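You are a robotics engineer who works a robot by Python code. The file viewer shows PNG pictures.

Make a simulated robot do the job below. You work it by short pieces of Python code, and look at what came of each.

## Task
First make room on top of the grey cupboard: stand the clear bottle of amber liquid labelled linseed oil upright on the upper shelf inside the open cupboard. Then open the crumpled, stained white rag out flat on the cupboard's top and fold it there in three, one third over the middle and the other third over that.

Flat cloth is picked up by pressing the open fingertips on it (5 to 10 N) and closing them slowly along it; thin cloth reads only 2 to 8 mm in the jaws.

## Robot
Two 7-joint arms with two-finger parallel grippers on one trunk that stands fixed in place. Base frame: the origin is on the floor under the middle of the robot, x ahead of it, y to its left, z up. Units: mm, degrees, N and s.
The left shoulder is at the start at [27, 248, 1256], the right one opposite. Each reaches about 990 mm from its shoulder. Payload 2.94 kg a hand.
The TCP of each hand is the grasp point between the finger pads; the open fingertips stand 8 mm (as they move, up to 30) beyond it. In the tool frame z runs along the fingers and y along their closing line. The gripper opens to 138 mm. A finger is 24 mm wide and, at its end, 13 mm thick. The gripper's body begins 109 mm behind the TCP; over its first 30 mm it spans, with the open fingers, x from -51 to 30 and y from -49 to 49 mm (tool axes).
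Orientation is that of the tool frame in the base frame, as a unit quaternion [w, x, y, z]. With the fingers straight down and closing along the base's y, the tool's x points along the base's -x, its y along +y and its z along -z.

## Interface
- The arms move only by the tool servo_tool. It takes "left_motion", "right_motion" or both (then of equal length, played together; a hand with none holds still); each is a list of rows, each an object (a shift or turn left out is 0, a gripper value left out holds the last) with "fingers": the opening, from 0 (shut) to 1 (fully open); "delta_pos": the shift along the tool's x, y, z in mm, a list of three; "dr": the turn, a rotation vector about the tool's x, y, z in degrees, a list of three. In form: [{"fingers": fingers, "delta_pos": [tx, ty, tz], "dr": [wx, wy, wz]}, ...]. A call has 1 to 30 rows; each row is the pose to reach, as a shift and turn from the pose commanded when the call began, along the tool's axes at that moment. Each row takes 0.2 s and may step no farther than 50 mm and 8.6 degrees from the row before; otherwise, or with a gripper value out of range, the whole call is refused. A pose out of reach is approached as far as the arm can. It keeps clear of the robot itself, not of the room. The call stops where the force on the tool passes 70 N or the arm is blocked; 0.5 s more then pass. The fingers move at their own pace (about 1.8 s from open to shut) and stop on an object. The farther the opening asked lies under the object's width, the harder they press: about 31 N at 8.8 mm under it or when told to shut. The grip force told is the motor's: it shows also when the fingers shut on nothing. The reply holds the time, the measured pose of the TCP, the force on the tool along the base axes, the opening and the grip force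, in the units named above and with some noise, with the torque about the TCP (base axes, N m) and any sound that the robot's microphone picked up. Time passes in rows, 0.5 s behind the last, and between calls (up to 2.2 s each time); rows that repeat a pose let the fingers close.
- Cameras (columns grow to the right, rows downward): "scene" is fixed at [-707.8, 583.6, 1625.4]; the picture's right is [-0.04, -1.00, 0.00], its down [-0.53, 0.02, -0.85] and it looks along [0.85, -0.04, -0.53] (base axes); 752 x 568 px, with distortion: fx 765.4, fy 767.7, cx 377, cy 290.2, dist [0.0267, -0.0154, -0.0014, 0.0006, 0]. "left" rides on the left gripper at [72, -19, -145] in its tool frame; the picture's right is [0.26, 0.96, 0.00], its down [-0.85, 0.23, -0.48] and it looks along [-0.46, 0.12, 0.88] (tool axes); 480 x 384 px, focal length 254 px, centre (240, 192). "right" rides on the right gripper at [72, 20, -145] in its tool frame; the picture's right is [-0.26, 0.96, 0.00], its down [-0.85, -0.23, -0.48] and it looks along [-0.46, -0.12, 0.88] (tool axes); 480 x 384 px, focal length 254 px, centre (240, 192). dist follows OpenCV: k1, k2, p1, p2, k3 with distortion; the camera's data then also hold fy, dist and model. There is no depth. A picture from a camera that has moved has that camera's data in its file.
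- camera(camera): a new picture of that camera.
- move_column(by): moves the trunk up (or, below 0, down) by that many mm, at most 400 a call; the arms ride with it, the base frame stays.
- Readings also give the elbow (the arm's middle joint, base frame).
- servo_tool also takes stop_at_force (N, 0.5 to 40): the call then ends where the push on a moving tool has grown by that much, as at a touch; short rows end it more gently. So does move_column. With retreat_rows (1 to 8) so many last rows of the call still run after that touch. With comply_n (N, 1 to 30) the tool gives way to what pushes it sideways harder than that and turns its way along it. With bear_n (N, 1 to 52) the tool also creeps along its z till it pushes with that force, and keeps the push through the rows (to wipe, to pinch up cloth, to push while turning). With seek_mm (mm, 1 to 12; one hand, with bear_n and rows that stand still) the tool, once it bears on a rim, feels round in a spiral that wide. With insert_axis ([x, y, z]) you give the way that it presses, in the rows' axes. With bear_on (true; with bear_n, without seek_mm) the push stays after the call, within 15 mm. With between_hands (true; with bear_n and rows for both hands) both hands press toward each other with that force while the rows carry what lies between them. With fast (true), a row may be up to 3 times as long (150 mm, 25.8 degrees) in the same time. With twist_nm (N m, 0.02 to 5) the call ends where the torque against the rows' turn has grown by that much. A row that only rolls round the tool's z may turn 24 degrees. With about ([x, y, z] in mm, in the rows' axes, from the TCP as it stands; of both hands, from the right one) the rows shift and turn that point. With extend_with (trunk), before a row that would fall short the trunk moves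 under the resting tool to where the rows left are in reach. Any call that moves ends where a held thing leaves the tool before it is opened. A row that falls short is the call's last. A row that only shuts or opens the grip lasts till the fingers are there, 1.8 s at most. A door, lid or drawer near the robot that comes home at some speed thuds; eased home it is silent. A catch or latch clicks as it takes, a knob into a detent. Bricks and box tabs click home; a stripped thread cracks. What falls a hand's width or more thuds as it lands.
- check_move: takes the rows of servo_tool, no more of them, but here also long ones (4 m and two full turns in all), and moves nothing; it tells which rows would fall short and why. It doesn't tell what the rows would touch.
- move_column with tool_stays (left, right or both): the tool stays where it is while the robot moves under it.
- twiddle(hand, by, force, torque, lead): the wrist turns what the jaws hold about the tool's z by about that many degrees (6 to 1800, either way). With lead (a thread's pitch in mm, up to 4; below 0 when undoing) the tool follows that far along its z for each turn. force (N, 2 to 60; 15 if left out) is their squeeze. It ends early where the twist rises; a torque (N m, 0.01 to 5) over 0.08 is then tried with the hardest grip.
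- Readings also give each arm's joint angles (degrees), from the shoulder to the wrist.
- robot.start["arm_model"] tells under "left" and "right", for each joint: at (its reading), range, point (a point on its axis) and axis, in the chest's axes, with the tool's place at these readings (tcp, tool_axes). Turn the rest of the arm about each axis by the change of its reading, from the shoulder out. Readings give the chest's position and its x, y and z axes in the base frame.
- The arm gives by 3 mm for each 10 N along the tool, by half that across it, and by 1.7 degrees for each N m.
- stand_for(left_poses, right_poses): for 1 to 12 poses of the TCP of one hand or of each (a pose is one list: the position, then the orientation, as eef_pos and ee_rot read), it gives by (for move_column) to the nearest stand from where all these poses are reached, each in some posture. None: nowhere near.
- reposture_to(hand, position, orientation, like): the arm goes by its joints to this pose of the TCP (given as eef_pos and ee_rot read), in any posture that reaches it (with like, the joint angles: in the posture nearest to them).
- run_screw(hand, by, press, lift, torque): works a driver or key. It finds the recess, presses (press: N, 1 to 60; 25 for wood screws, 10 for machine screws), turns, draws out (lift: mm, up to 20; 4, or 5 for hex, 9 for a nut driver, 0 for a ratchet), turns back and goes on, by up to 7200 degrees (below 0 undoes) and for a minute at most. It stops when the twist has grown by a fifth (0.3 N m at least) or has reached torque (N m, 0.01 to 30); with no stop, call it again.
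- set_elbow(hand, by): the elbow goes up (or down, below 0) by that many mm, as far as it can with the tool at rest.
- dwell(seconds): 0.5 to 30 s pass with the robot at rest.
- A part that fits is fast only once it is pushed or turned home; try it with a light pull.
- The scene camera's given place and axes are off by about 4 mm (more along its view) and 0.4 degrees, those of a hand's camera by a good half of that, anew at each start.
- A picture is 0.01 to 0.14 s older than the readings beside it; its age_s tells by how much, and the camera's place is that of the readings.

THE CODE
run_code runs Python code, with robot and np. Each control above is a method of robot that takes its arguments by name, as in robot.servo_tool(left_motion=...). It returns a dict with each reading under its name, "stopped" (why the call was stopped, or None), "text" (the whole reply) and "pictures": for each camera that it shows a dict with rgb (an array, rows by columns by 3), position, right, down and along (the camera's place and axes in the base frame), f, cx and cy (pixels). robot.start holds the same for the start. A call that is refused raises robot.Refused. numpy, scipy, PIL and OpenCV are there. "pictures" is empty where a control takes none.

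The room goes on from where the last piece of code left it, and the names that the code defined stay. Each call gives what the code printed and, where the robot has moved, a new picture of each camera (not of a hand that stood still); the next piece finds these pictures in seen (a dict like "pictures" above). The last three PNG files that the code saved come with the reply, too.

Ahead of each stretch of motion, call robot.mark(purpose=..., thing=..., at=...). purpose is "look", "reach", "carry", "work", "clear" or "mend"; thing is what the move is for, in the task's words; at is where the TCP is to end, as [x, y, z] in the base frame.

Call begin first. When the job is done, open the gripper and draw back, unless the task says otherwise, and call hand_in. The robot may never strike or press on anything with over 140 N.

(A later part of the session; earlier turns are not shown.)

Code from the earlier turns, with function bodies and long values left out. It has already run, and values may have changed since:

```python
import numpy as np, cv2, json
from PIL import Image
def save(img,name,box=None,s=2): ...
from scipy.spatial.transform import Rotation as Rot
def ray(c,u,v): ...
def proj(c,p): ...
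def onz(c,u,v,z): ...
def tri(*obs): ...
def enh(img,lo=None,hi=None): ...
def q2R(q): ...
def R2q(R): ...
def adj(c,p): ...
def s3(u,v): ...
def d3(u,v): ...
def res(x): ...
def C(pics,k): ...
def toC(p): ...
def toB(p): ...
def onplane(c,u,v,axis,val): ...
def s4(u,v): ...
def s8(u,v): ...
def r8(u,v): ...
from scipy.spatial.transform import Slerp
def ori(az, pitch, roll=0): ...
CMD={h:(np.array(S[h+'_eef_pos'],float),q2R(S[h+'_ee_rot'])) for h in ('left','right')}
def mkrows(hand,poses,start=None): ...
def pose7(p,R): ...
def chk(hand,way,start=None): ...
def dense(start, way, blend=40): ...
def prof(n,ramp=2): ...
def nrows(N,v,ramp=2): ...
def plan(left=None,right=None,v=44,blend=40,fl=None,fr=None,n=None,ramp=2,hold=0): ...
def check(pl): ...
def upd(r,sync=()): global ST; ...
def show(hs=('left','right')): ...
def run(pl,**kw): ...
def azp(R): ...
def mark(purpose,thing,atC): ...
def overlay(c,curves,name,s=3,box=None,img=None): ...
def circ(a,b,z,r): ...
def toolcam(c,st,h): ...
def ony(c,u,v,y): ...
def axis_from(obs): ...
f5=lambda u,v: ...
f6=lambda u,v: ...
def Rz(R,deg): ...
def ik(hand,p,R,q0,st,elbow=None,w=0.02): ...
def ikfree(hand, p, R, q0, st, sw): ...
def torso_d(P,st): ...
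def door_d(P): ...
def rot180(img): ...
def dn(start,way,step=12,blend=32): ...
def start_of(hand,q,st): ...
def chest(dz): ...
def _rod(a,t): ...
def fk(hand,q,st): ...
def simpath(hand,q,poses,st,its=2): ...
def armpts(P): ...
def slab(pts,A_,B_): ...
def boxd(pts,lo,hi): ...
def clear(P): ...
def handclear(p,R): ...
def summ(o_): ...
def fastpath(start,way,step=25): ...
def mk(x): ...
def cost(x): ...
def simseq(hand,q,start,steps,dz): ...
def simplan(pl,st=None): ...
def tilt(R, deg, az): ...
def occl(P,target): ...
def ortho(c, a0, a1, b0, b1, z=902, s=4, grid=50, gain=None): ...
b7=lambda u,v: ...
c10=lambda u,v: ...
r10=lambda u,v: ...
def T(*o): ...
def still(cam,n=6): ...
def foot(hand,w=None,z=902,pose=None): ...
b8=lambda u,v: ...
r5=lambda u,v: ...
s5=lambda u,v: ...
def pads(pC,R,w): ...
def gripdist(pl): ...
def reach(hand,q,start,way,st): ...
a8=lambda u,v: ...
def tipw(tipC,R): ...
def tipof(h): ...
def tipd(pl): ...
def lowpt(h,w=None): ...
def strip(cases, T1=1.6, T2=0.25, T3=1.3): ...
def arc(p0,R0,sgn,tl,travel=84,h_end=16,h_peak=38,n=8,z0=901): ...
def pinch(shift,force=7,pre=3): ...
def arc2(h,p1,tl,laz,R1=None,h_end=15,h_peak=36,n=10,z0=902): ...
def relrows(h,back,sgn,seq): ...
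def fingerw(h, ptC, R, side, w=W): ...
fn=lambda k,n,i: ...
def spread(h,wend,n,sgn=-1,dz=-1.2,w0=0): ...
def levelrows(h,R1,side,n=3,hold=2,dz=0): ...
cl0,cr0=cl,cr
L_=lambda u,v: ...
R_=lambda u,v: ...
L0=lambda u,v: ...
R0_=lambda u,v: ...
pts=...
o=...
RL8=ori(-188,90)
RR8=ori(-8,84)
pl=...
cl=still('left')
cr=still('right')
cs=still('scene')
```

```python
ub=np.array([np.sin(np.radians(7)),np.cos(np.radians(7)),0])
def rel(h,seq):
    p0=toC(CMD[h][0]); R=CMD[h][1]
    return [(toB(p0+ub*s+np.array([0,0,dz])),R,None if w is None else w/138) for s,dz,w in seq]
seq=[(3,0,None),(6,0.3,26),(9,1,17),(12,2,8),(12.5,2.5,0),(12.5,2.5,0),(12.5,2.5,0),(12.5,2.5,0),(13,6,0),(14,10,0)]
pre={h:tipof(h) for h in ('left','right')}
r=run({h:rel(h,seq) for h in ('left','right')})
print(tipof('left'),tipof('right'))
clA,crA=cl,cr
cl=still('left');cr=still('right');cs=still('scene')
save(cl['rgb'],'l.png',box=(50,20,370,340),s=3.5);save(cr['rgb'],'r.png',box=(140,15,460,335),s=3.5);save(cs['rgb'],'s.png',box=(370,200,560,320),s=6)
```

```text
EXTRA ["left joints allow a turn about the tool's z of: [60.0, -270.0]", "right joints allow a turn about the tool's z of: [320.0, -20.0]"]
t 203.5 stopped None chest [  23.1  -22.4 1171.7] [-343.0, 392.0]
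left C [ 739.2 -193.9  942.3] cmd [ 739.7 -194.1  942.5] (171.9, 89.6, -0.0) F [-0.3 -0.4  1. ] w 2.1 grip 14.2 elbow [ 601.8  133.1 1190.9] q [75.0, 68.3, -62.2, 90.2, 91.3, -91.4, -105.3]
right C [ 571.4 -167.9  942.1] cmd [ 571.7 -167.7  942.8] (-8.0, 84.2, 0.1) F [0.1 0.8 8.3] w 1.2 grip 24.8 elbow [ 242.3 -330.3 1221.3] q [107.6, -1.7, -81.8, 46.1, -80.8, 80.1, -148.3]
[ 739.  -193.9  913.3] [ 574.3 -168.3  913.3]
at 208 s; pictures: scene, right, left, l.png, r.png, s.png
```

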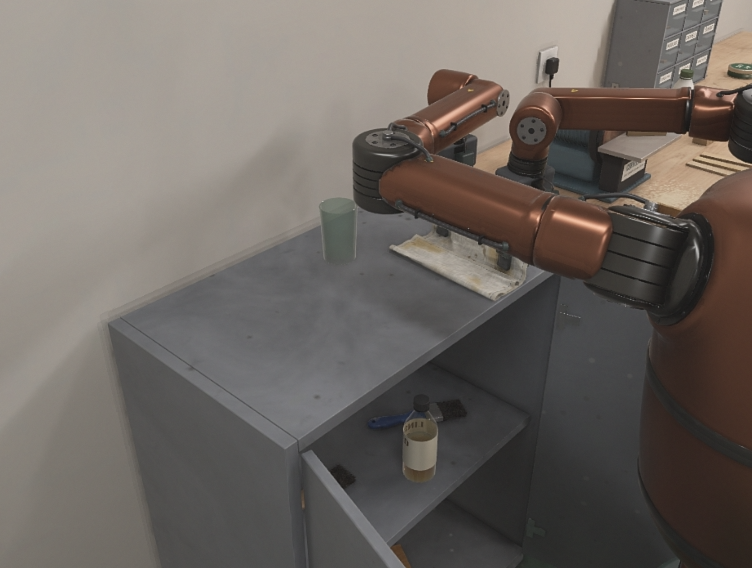

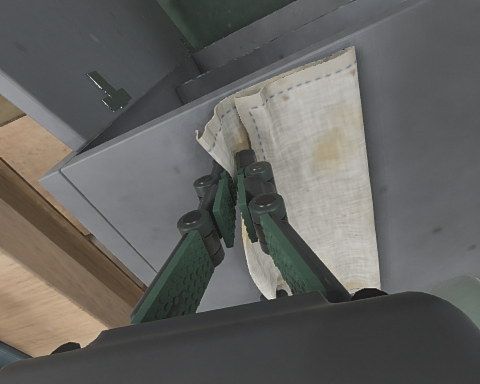

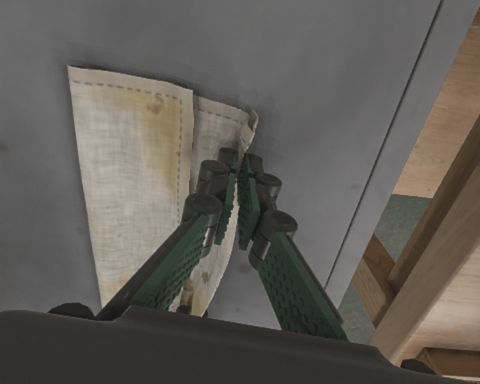

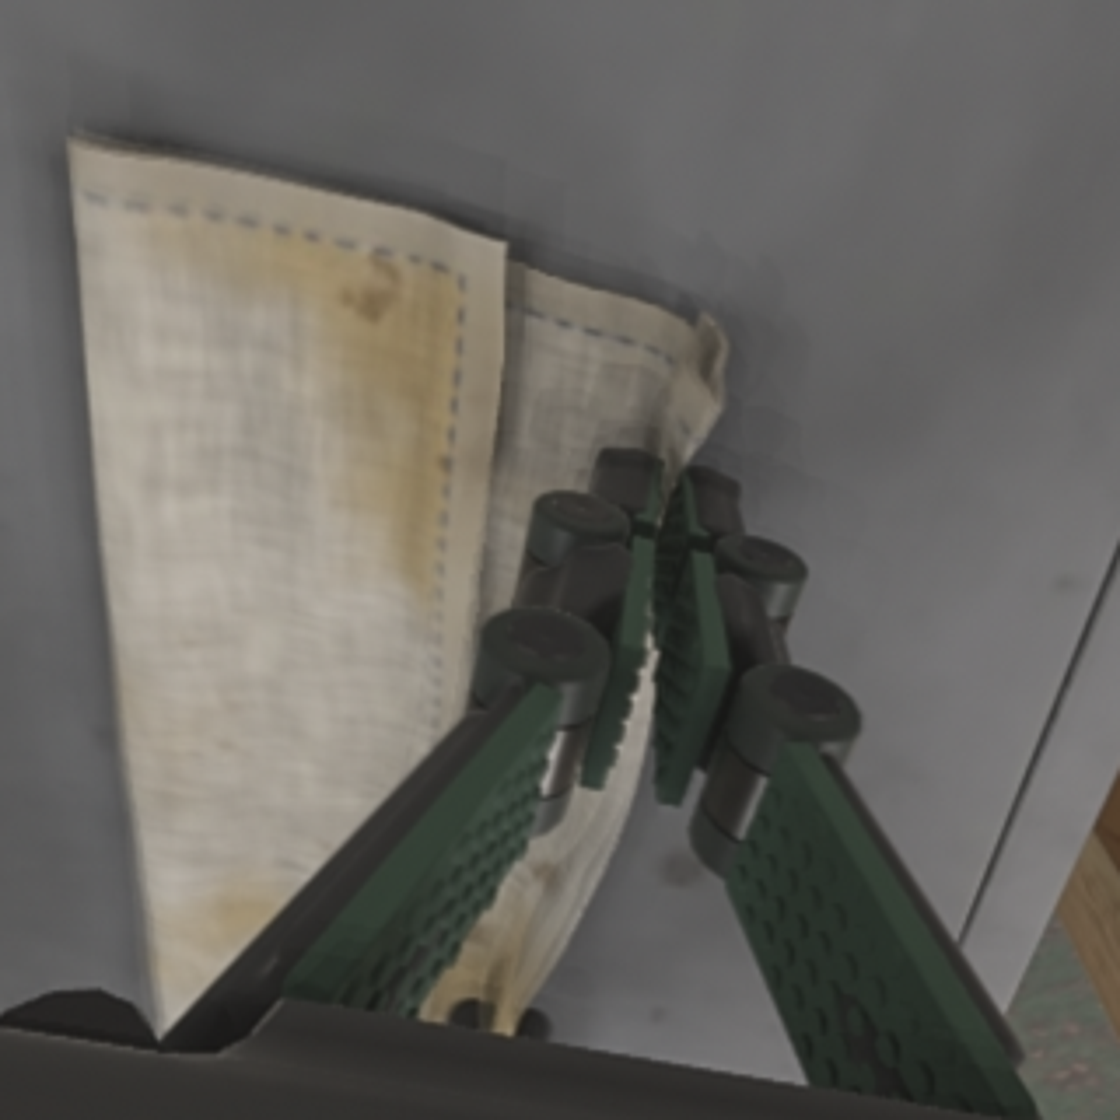

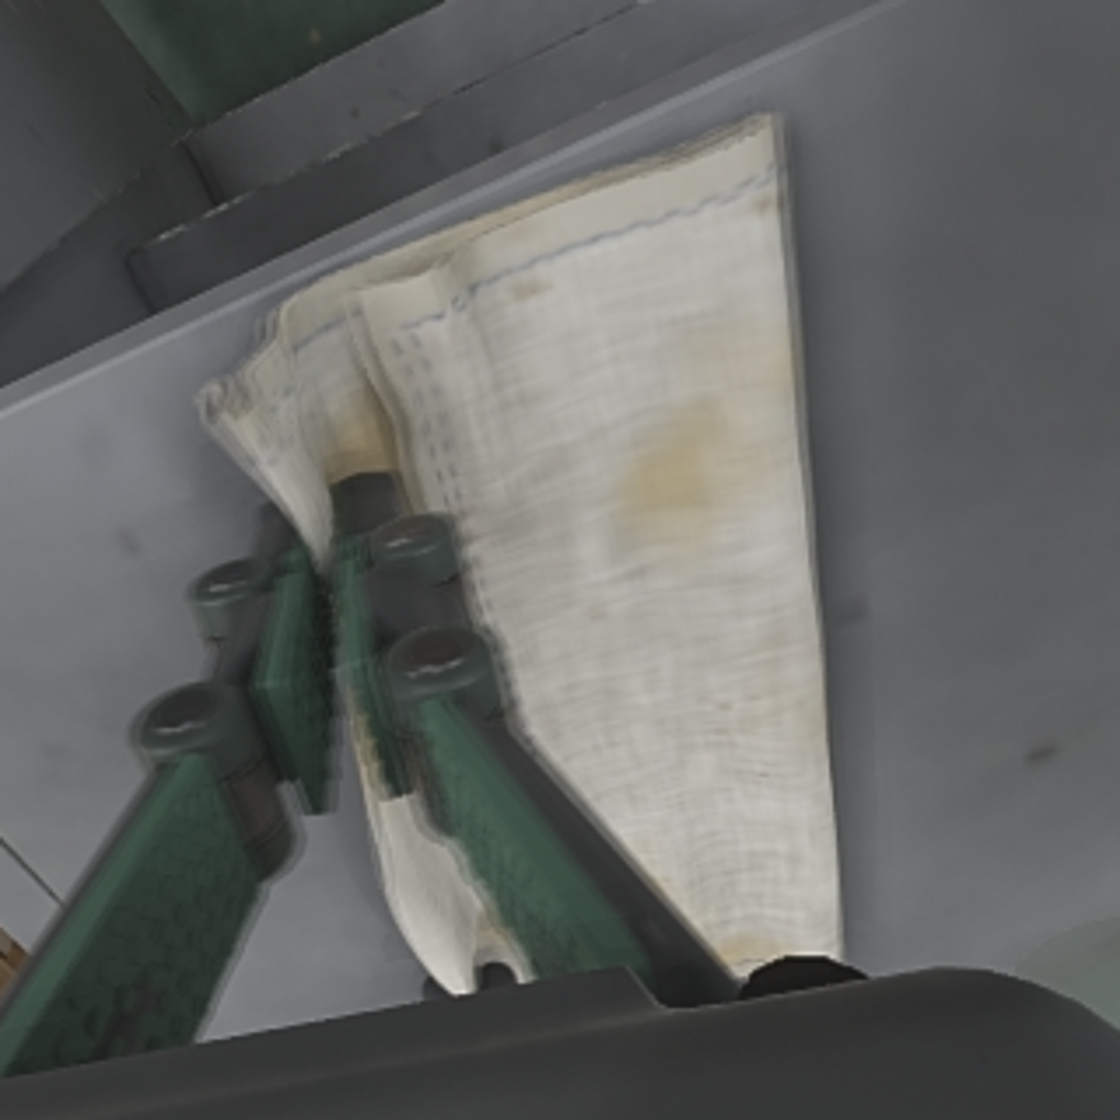

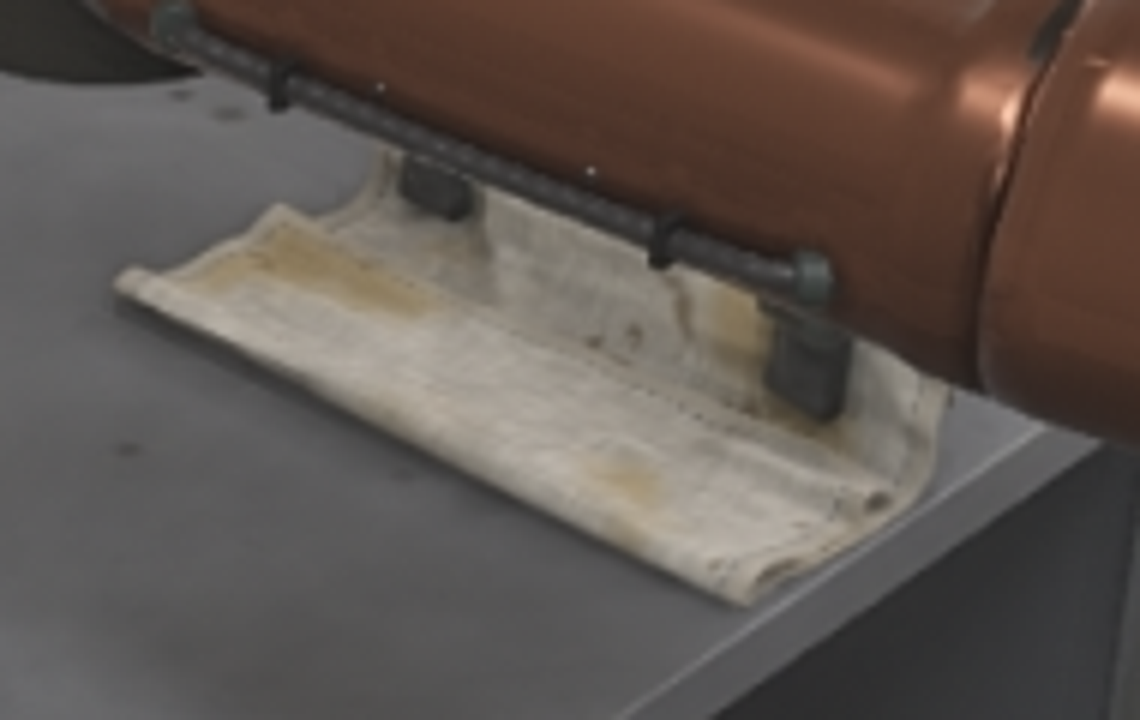

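```python
r=robot.camera(camera='right'); print(r['text'][:1500])
cl=still('left',3);cr=still('right',3);cs=still('scene',3)
save(cl['rgb'],'l.png',box=(50,20,370,340),s=3.5);save(cr['rgb'],'r.png',box=(140,15,460,335),s=3.5)
o=np.hstack([ortho(cl,500,830,-250,-20,903,3),ortho(cr,500,830,-250,-20,903,3)]);Image.fromarray(o).save('o.png')
```

```text
taken
at 213 s; pictures: l.png, r.png, o.png
```

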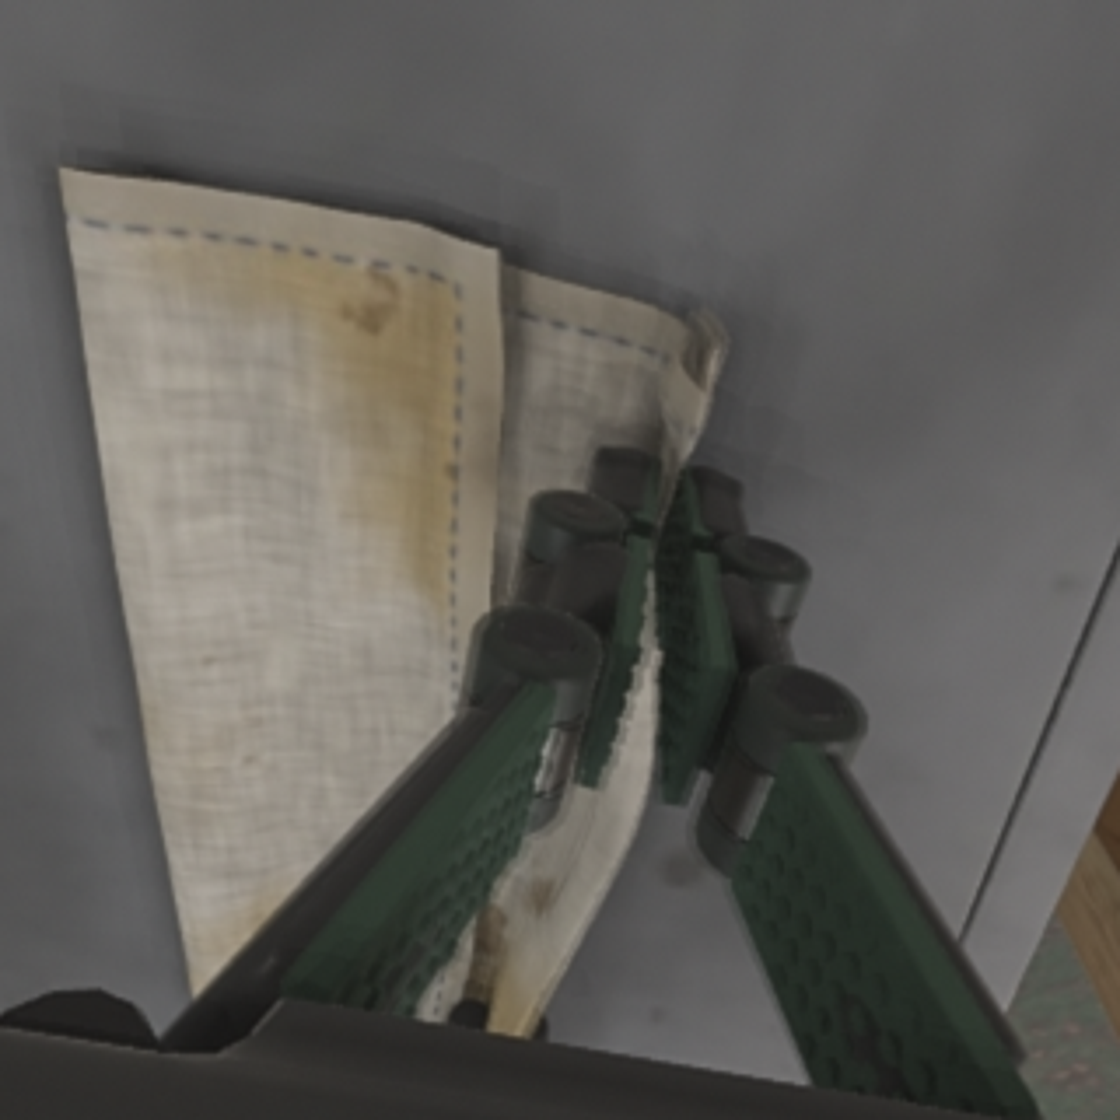

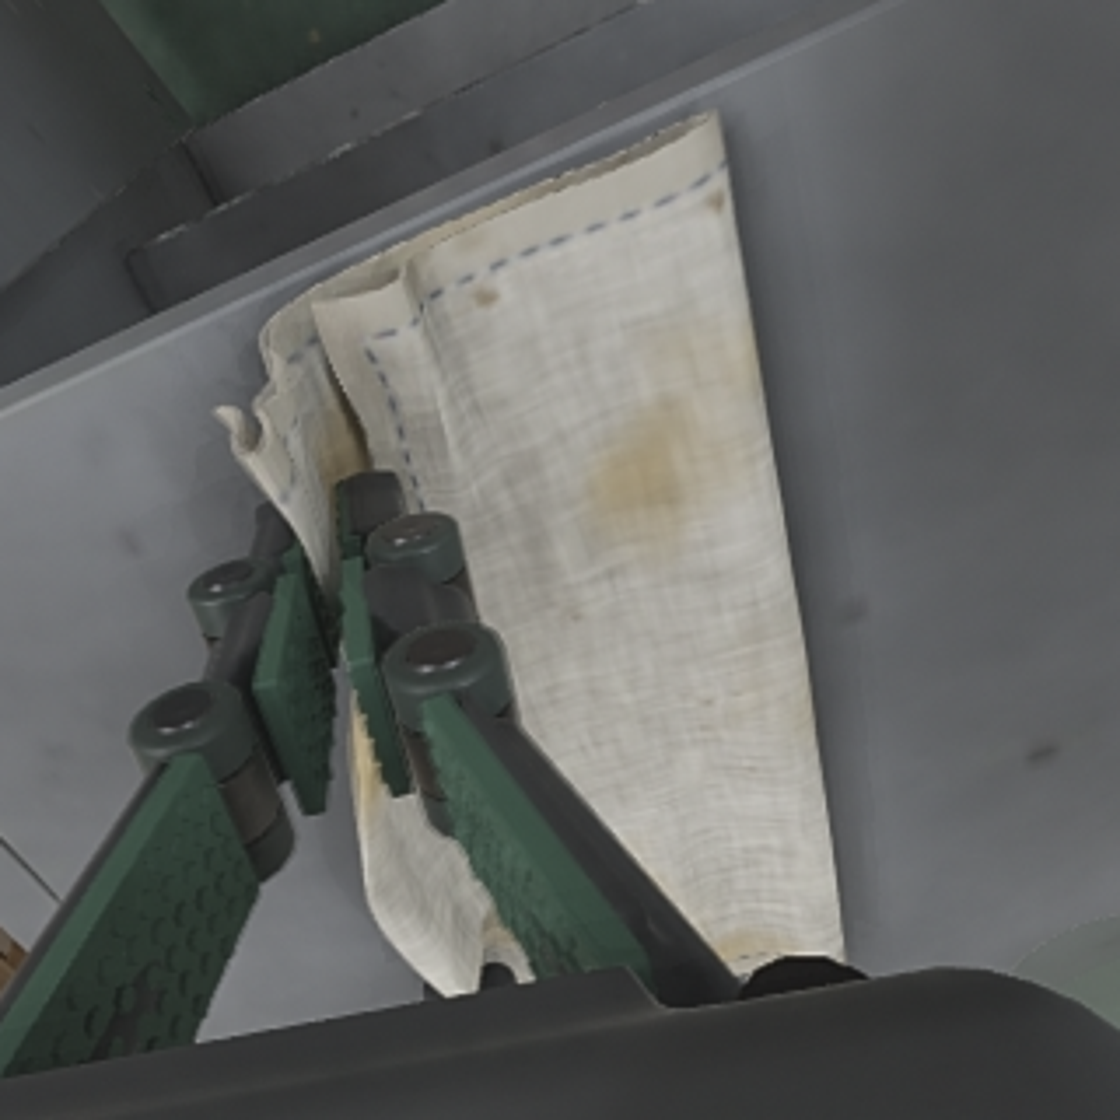

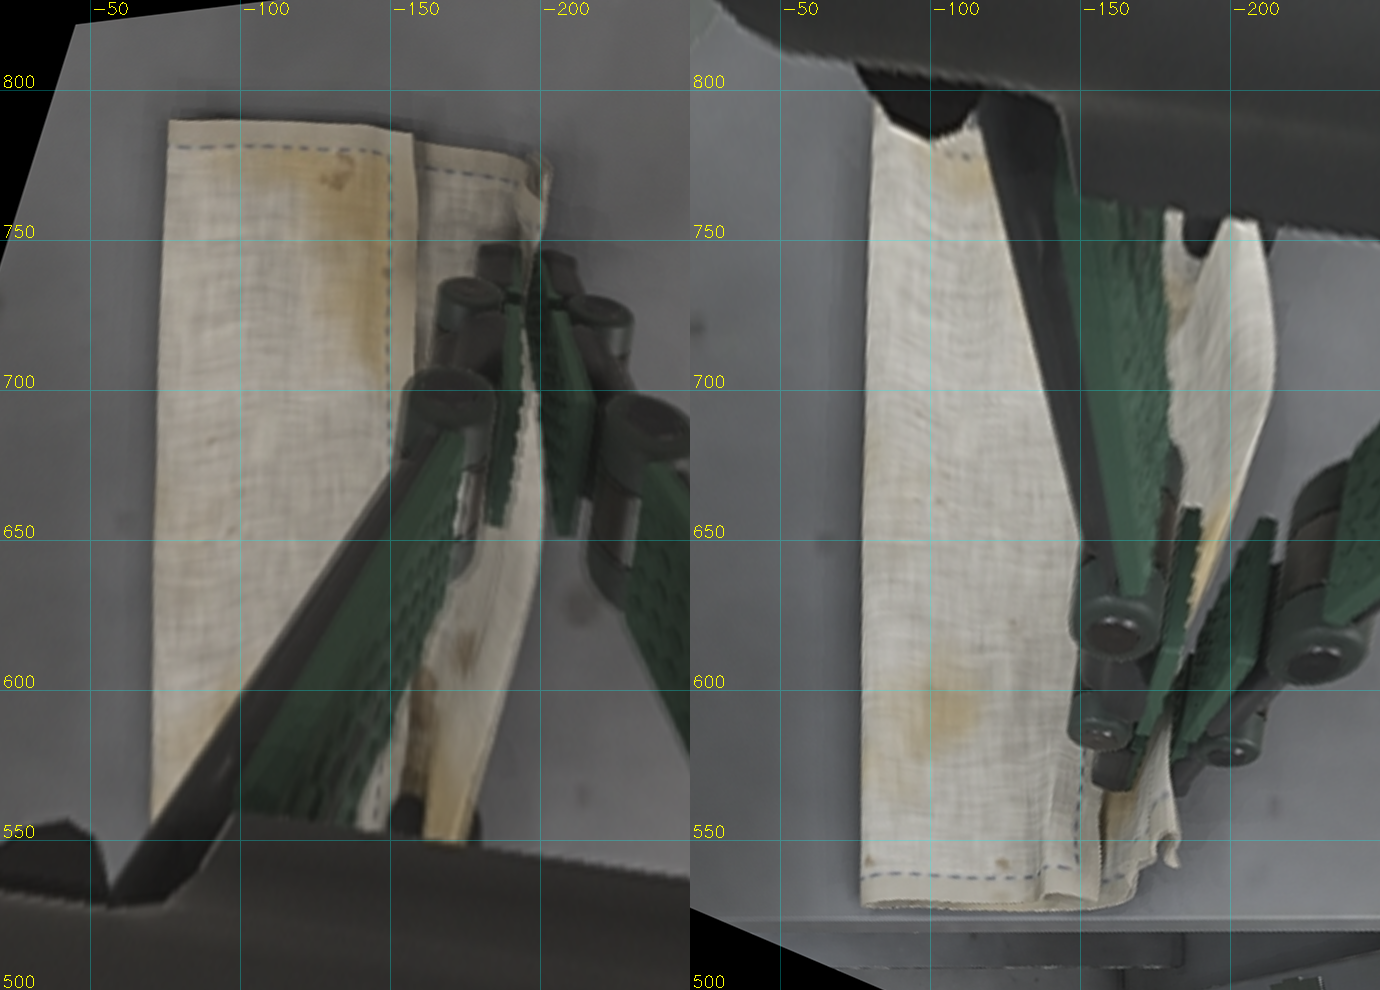

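```python
def foldrel(h,p1,tl,R1,h_end,h_peak,wend,n=7):
    L=arc2(h,p1,tl,-90,R1,h_end=h_end,h_peak=h_peak,n=n)
    p,R,_=L[-1]; th=np.radians(tl); m=4
    for k in range(1,m+2):
        w=wend*min(k,m)/m; wf=wend*min(k-1,m)/m
        L.append((p+toB([0,w/2*np.cos(th),w/2*np.sin(th)+1.5*k]),R,None if k==1 else wf/138))
    p=L[-1][0]; tip0=toC(p+29*R[:,2]); sl=Slerp([0,1],Rot.from_matrix([R,R1]))
    for u in (0.15,0.42,0.7,0.92,1.0):
        Rk=sl(u).as_matrix(); tp=tip0+np.array([0,3*u,(958-tip0[2])*u])
        L.append((toB(tipw(tp,Rk)[0]),Rk,None))
    return L
RL9=ori(-182,90);RR9=ori(-2,84)
done=False
for tlL,tlR in ((18,28),(18,22),(14,16)):
    pl={'left':foldrel('left',(741,-140),tlL,RL9,15,30,36),'right':foldrel('right',(575,-152),tlR,RR9,14,16,46)}
    c=check(pl); print(tlL,tlR,c)
    if 'every row is in reach' in c[1]:
        mark('work','rag: fold the right third over',toC(pl['left'][6][0]))
        r=run(pl); done=True; break
print(done,tipof('left'),tipof('right'))
if done:
    cl=still('left');cr=still('right');cs=still('scene')
    save(cl['rgb'],'l.png',box=(80,20,400,340),s=3.5);save(cr['rgb'],'r.png',box=(80,15,400,335),s=3.5);save(cs['rgb'],'s.png',box=(370,200,560,320),s=6)
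```

```text
18 28 (17, 'every row is in reach')
EXTRA ["left joints allow a turn about the tool's z of: [70.0, -270.0]", "right joints allow a turn about the tool's z of: [330.0, -20.0]"]
t 219.2 stopped None chest [  23.2  -22.1 1171.7] [-343.0, 392.0]
left C [ 743.5 -120.6  987. ] cmd [ 741.  -119.9  987. ] (177.8, 89.9, 0.2) F [-0.2 -0.4  0.9] w 35.5 grip 0.1 elbow [ 590.7  202.1 1215. ] q [72.2, 79.2, -56.8, 98.0, 95.5, -94.2, -101.6]
right C [ 571.7 -127.9  985.7] cmd [ 572.  -128.6  986.8] (-2.1, 83.9, 0.1) F [0.4 0.3 0.2] w 46.0 grip 0.0 elbow [ 245.7 -307.  1243.2] q [112.1, -4.1, -78.7, 44.2, -79.0, 83.2, -152.4]
True [ 743.4 -120.7  958. ] [ 574.8 -128.   956.9]
at 219 s; pictures: scene, right, left, l.png, r.png, s.png
```

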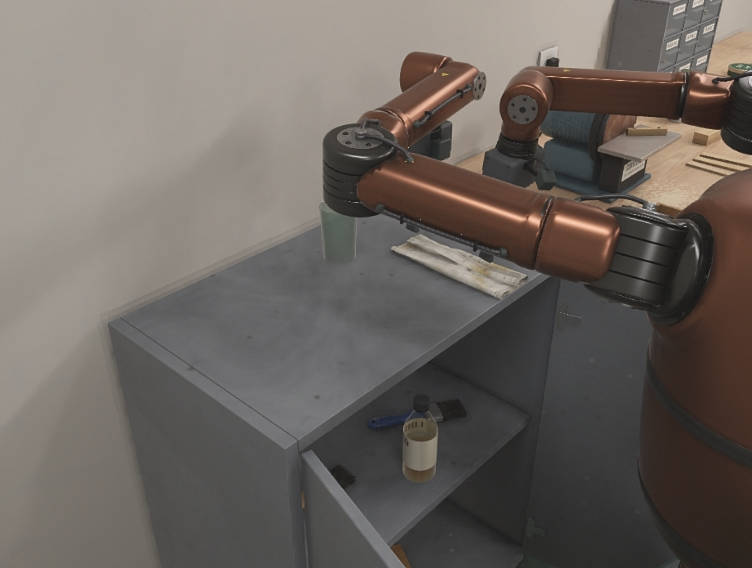

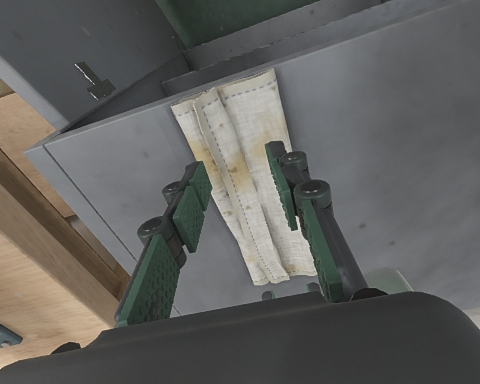

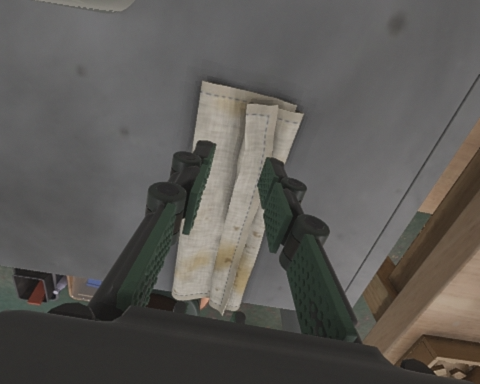

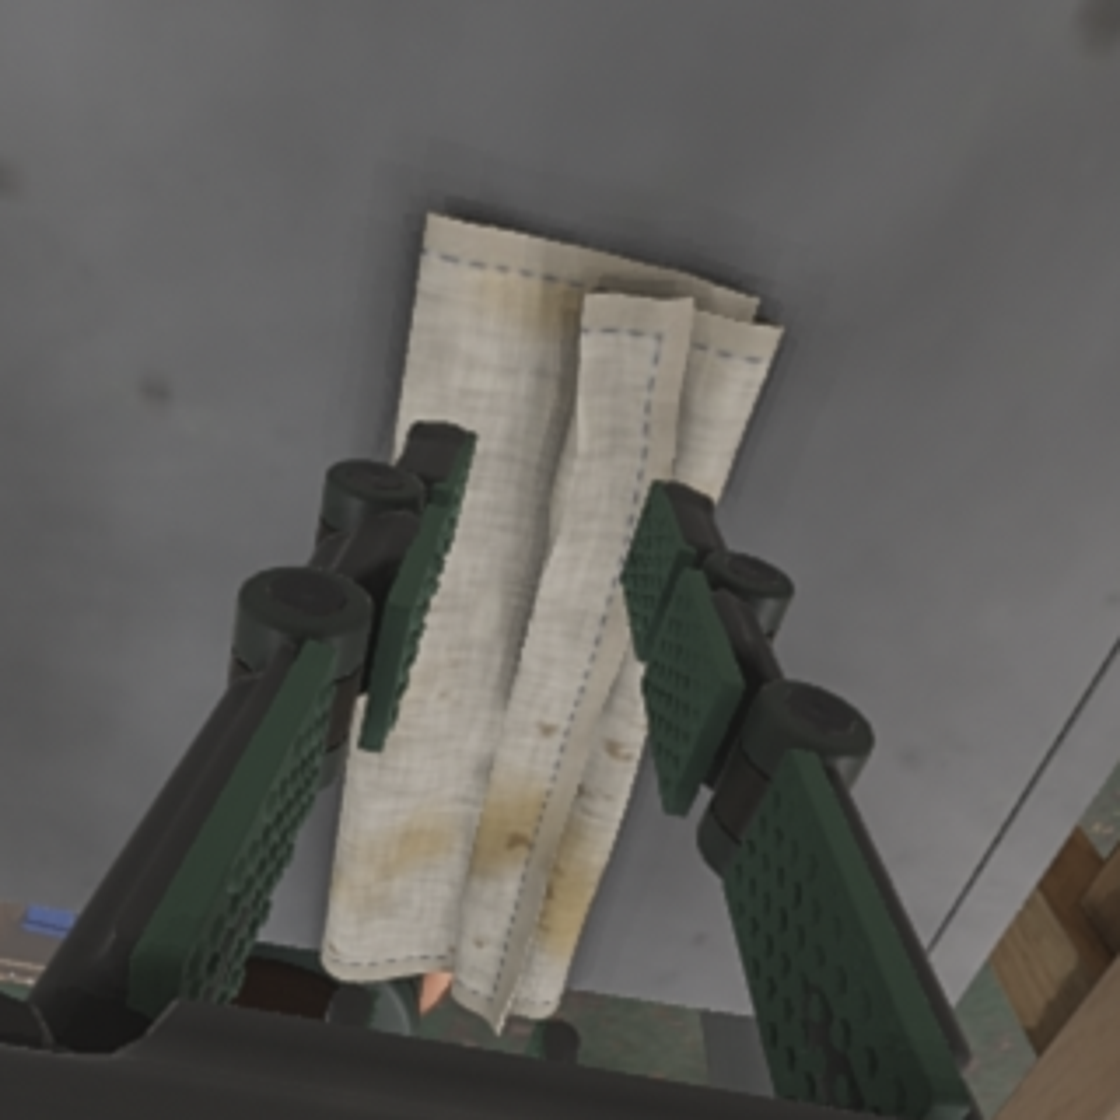

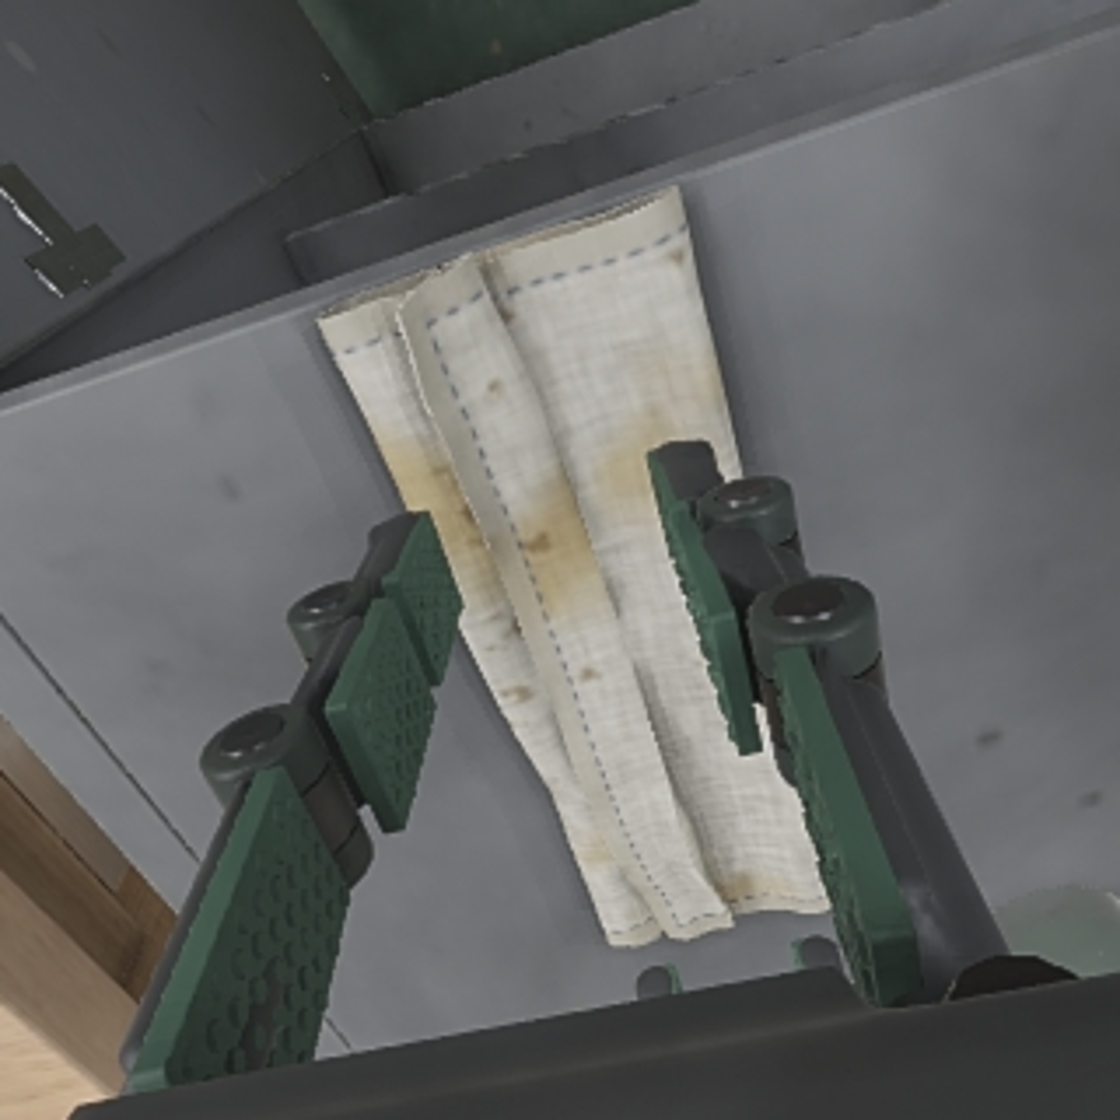

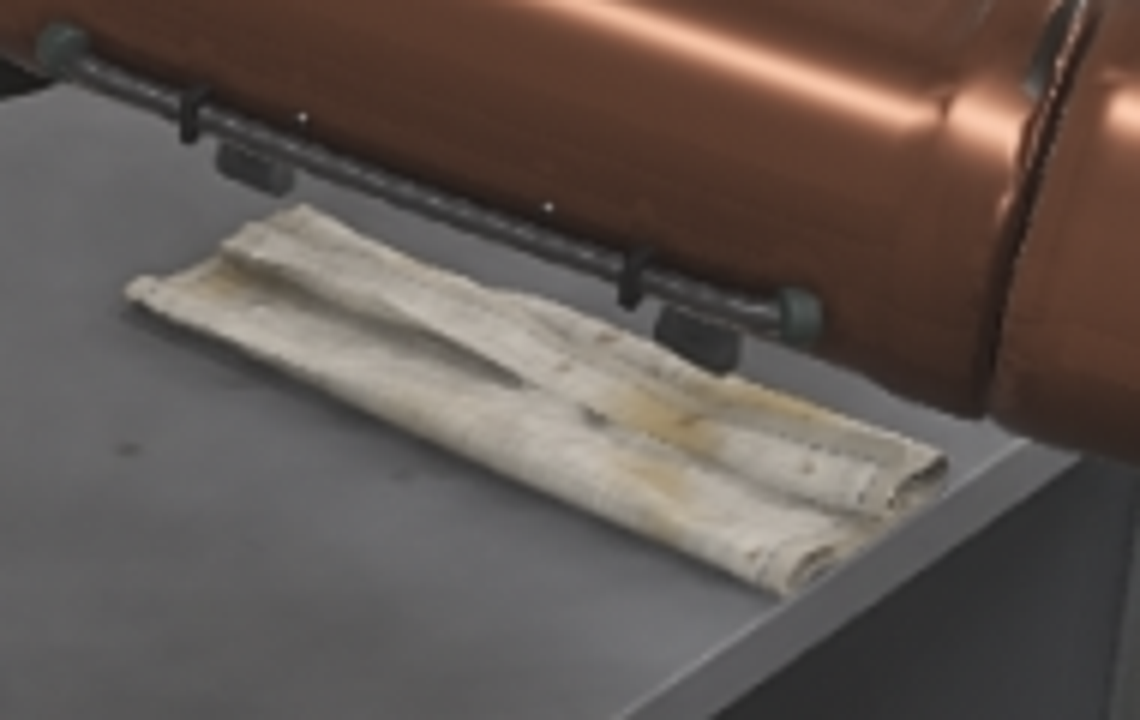

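```python
o=np.hstack([ortho(cl,500,820,-210,-50,912,4,grid=20),ortho(cr,500,820,-210,-50,912,4,grid=20)]);Image.fromarray(o).save('o.png')
L_=lambda u,v:(cl,80+u/3.5,20+v/3.5); R_=lambda u,v:(cr,80+u/3.5,15+v/3.5); S_=lambda u,v:(cs,370+u/6,200+v/6)
pts={'far fold1':[L_(428,212),S_(135,285)],'far hook crease':[L_(586,294),R_(733,925)],'far corner':[L_(692,298),R_(672,940)],'far cornerS':[L_(692,298),S_(303,205)],'far fold2':[L_(784,327),R_(612,945)],
'near fold1':[R_(677,186),L_(330,972)],'near hook crease':[R_(482,252),L_(455,995)],'near corner':[R_(397,312),L_(501,1033)],'near fold2':[R_(318,320),L_(555,1013)],
'spot a':[R_(588,675),L_(547,729)],'spot b':[R_(537,545),L_(518,841)],'spot c':[R_(492,387),L_(480,943)],'spot d':[R_(517,692),L_(617,748)],'stitch near':[R_(429,325),L_(492,1015)]}
for k,o in pts.items(): print(k,T(*o))
save(enh(cr['rgb'],60,230),'r.png',box=(160,55,300,200),s=8)
save(enh(cl['rgb'],50,210),'l.png',box=(180,70,320,215),s=8)
```

```text
far fold1 (array([785.7, -82. , 909.6]), [3.3, 3.3])
far hook crease (array([ 778.9, -119.8,  910.8]), [0.4, 0.4])
far corner (array([ 783.4, -144.7,  908.3]), [0.0, 0.0])
far cornerS (array([ 777.9, -150.2,  913.3]), [8.7, 8.7])
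far fold2 (array([ 781.7, -168.7,  906.2]), [0.6, 0.6])
near fold1 (array([524.7, -83.8, 908.7]), [1.0, 1.0])
near hook crease (array([ 524.4, -129.9,  910.1]), [1.8, 1.8])
near corner (array([ 527.6, -148.7,  925.2]), [0.6, 0.6])
near fold2 (array([ 526.3, -169.1,  912.9]), [0.4, 0.4])
spot a (array([ 649.5, -139.2,  907.3]), [0.3, 0.3])
spot b (array([ 601.6, -139.9,  907. ]), [0.4, 0.4])
spot c (array([ 554.3, -136. ,  910.6]), [0.4, 0.4])
spot d (array([ 648. , -161.8,  908.4]), [0.1, 0.1])
stitch near (array([ 533. , -144. ,  922.5]), [0.9, 0.9])
at 219 s; pictures: o.png, r.png, l.png
```

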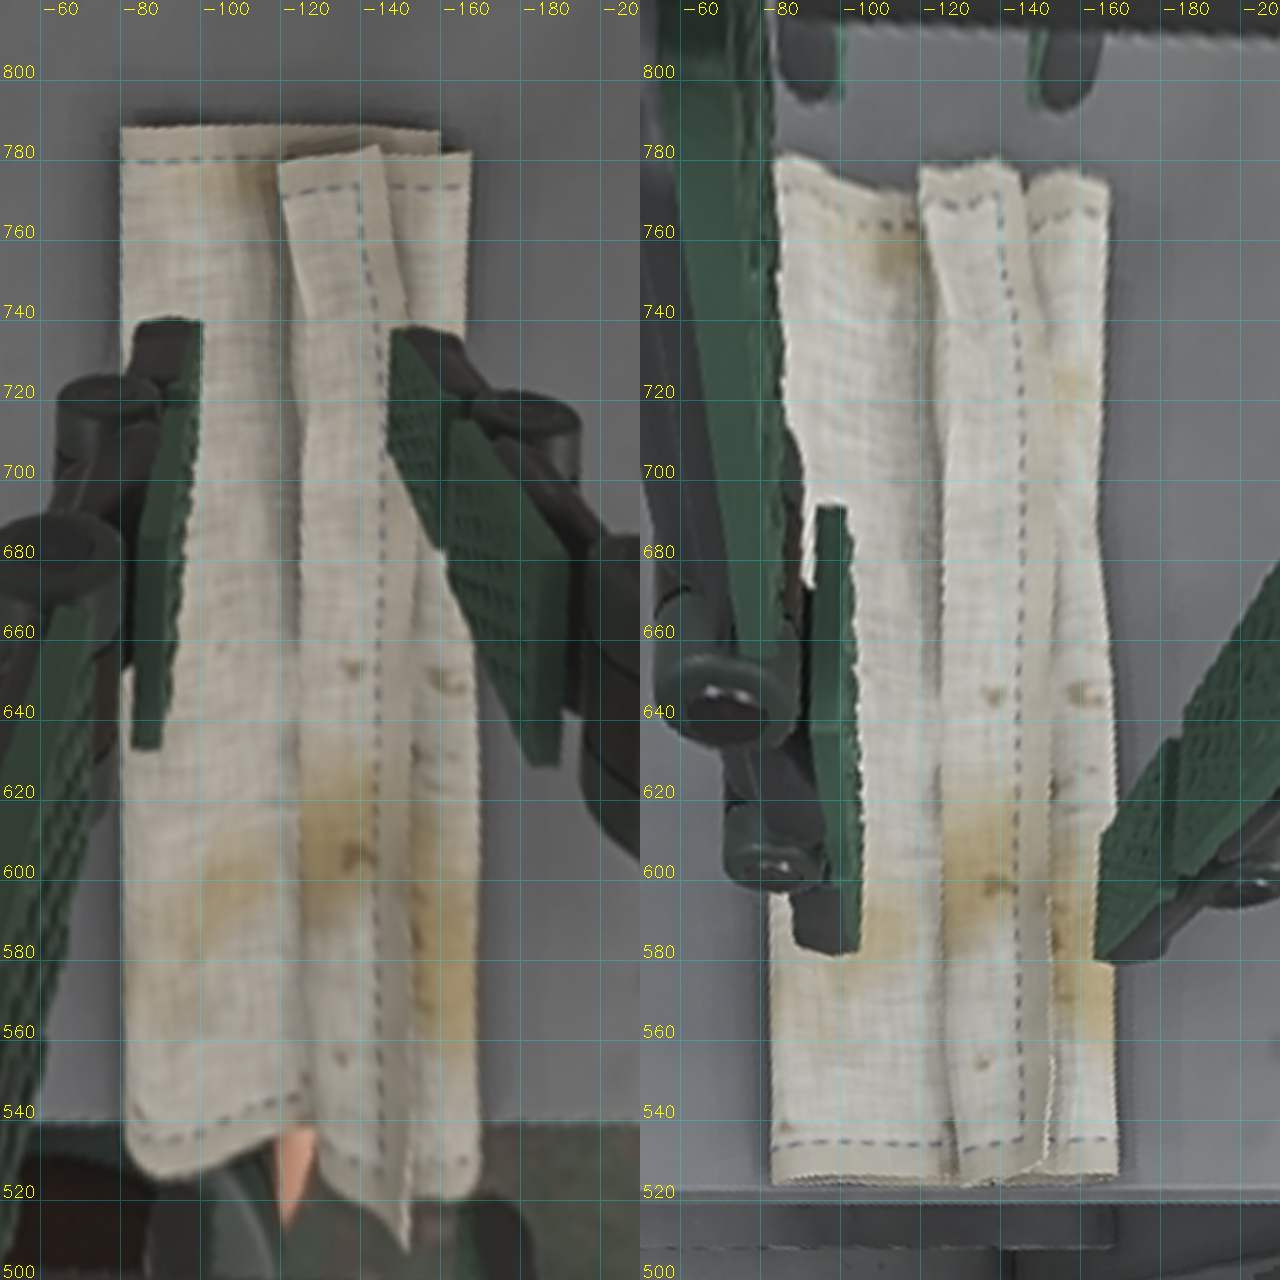

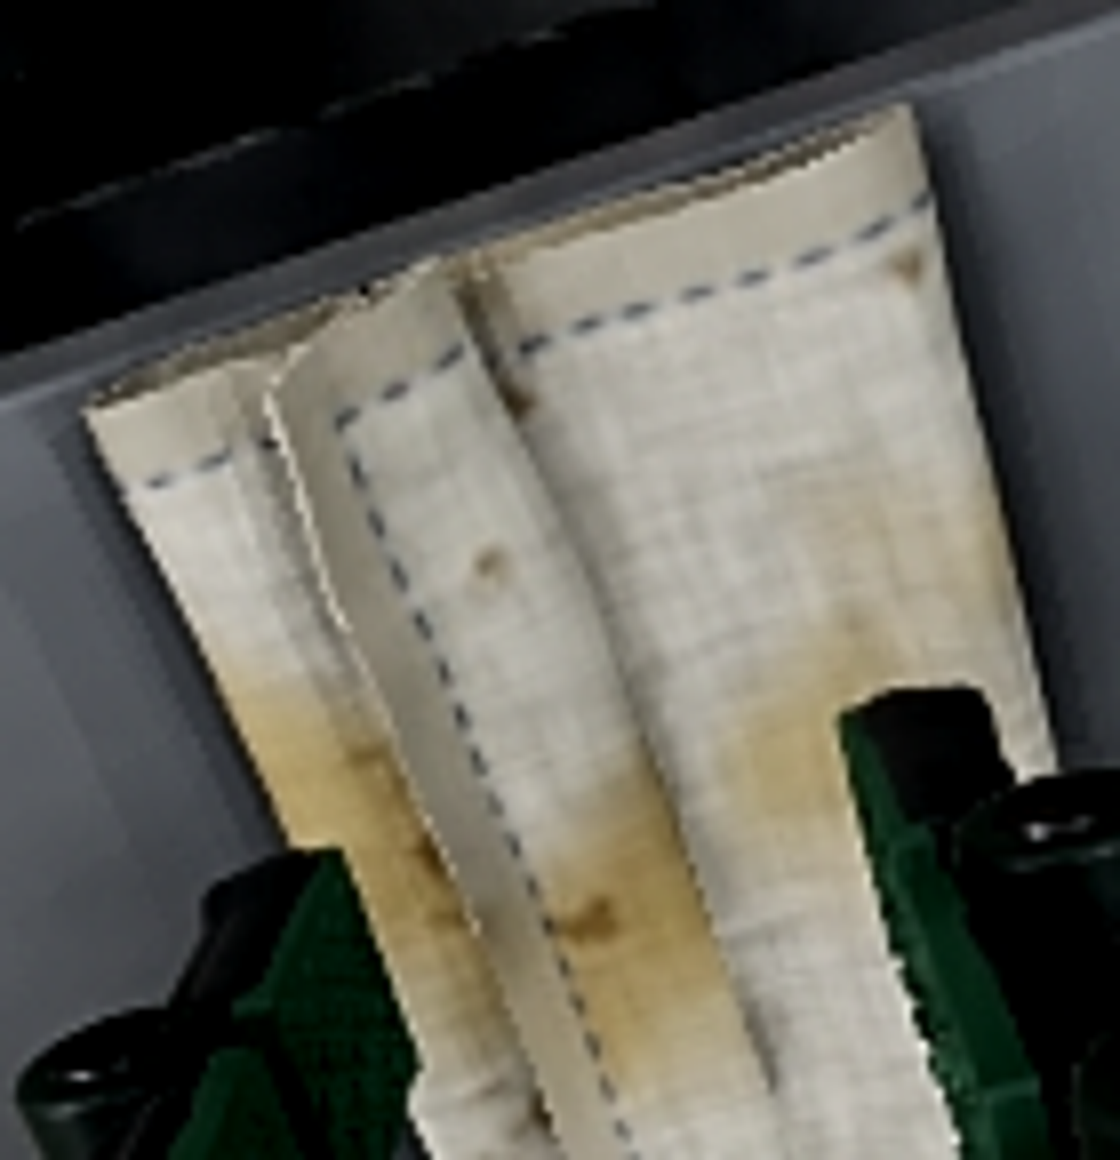

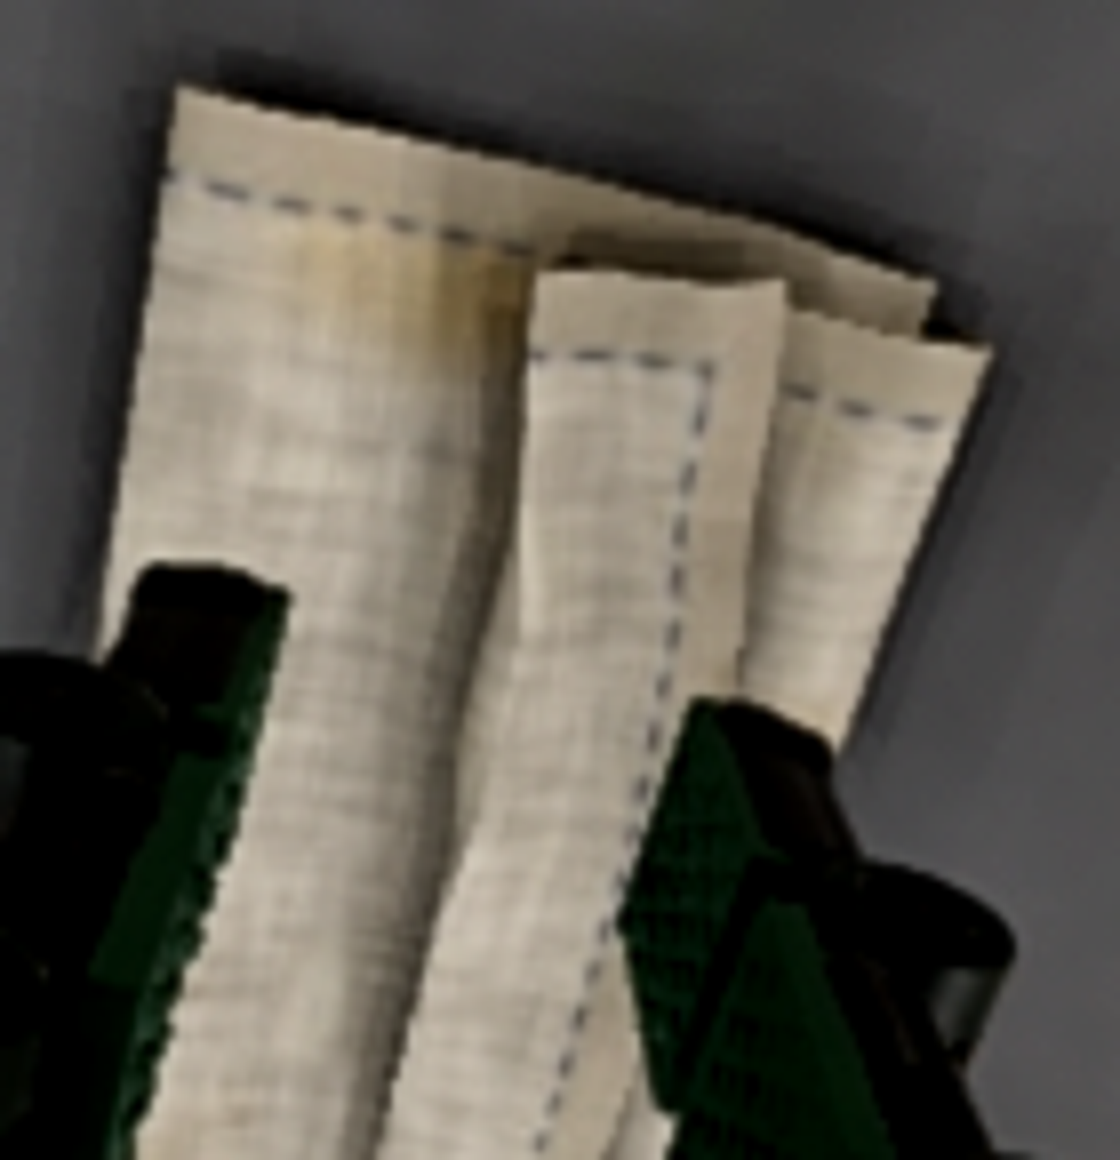

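```python
BL=ori(-181,90);BR=ori(-1,87)
RL10=tilt(BL,5,89);RR10=tilt(BR,5,89)
mark('mend','rag: open out the hooked edge of the top third',(745,-155,946))
pl=plan(left=[tipw((745,-150,940),RL10),tipw((745,-153,919),RL10)],right=[tipw((571,-155,944),RR10),tipw((571,-157.5,927),RR10)],v=13,blend=15,fl=0,fr=0,hold=1)
print(check(pl))
r=run(pl)
print(tipof('left'),tipof('right'))
cl=still('left');cr=still('right');cs=still('scene')
o=np.hstack([ortho(cl,500,820,-210,-50,910,4,grid=20),ortho(cr,500,820,-210,-50,910,4,grid=20)]);Image.fromarray(o).save('o.png')
overlay(cl,foot('left',z=910),'l.png',s=7,box=(160,60,320,220));overlay(cr,foot('right',z=910),'r.png',s=7,box=(160,60,320,220))
```

```text
(8, 'every row is in reach')
EXTRA ["left joints allow a turn about the tool's z of: [70.0, -270.0]", "right joints allow a turn about the tool's z of: [330.0, -10.0]"]
t 221.0 stopped None chest [  23.1  -22.3 1172.2] [-343.0, 392.0]
left C [ 746.4 -156.3  946.3] cmd [ 745.  -155.5  947.9] (178.6, 89.7, -4.7) F [-0.3 -0.1 -0.5] w 0.0 grip 24.7 elbow [ 598.8  151.  1193.1] q [74.2, 70.3, -61.8, 91.1, 91.1, -96.0, -99.7]
right C [ 571.  -160.3  955. ] cmd [ 569.4 -160.   955.9] (-1.1, 86.9, 4.9) F [ 0.6 -0.3  0.1] w 0.1 grip 23.4 elbow [ 242.  -332.8 1217.2] q [106.2, -2.2, -78.6, 42.3, -77.4, 82.8, -159.0]
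[ 746.2 -154.   917.4] [ 572.6 -157.8  926.1]
at 221 s; pictures: scene, right, left, o.png, l.png, r.png
```

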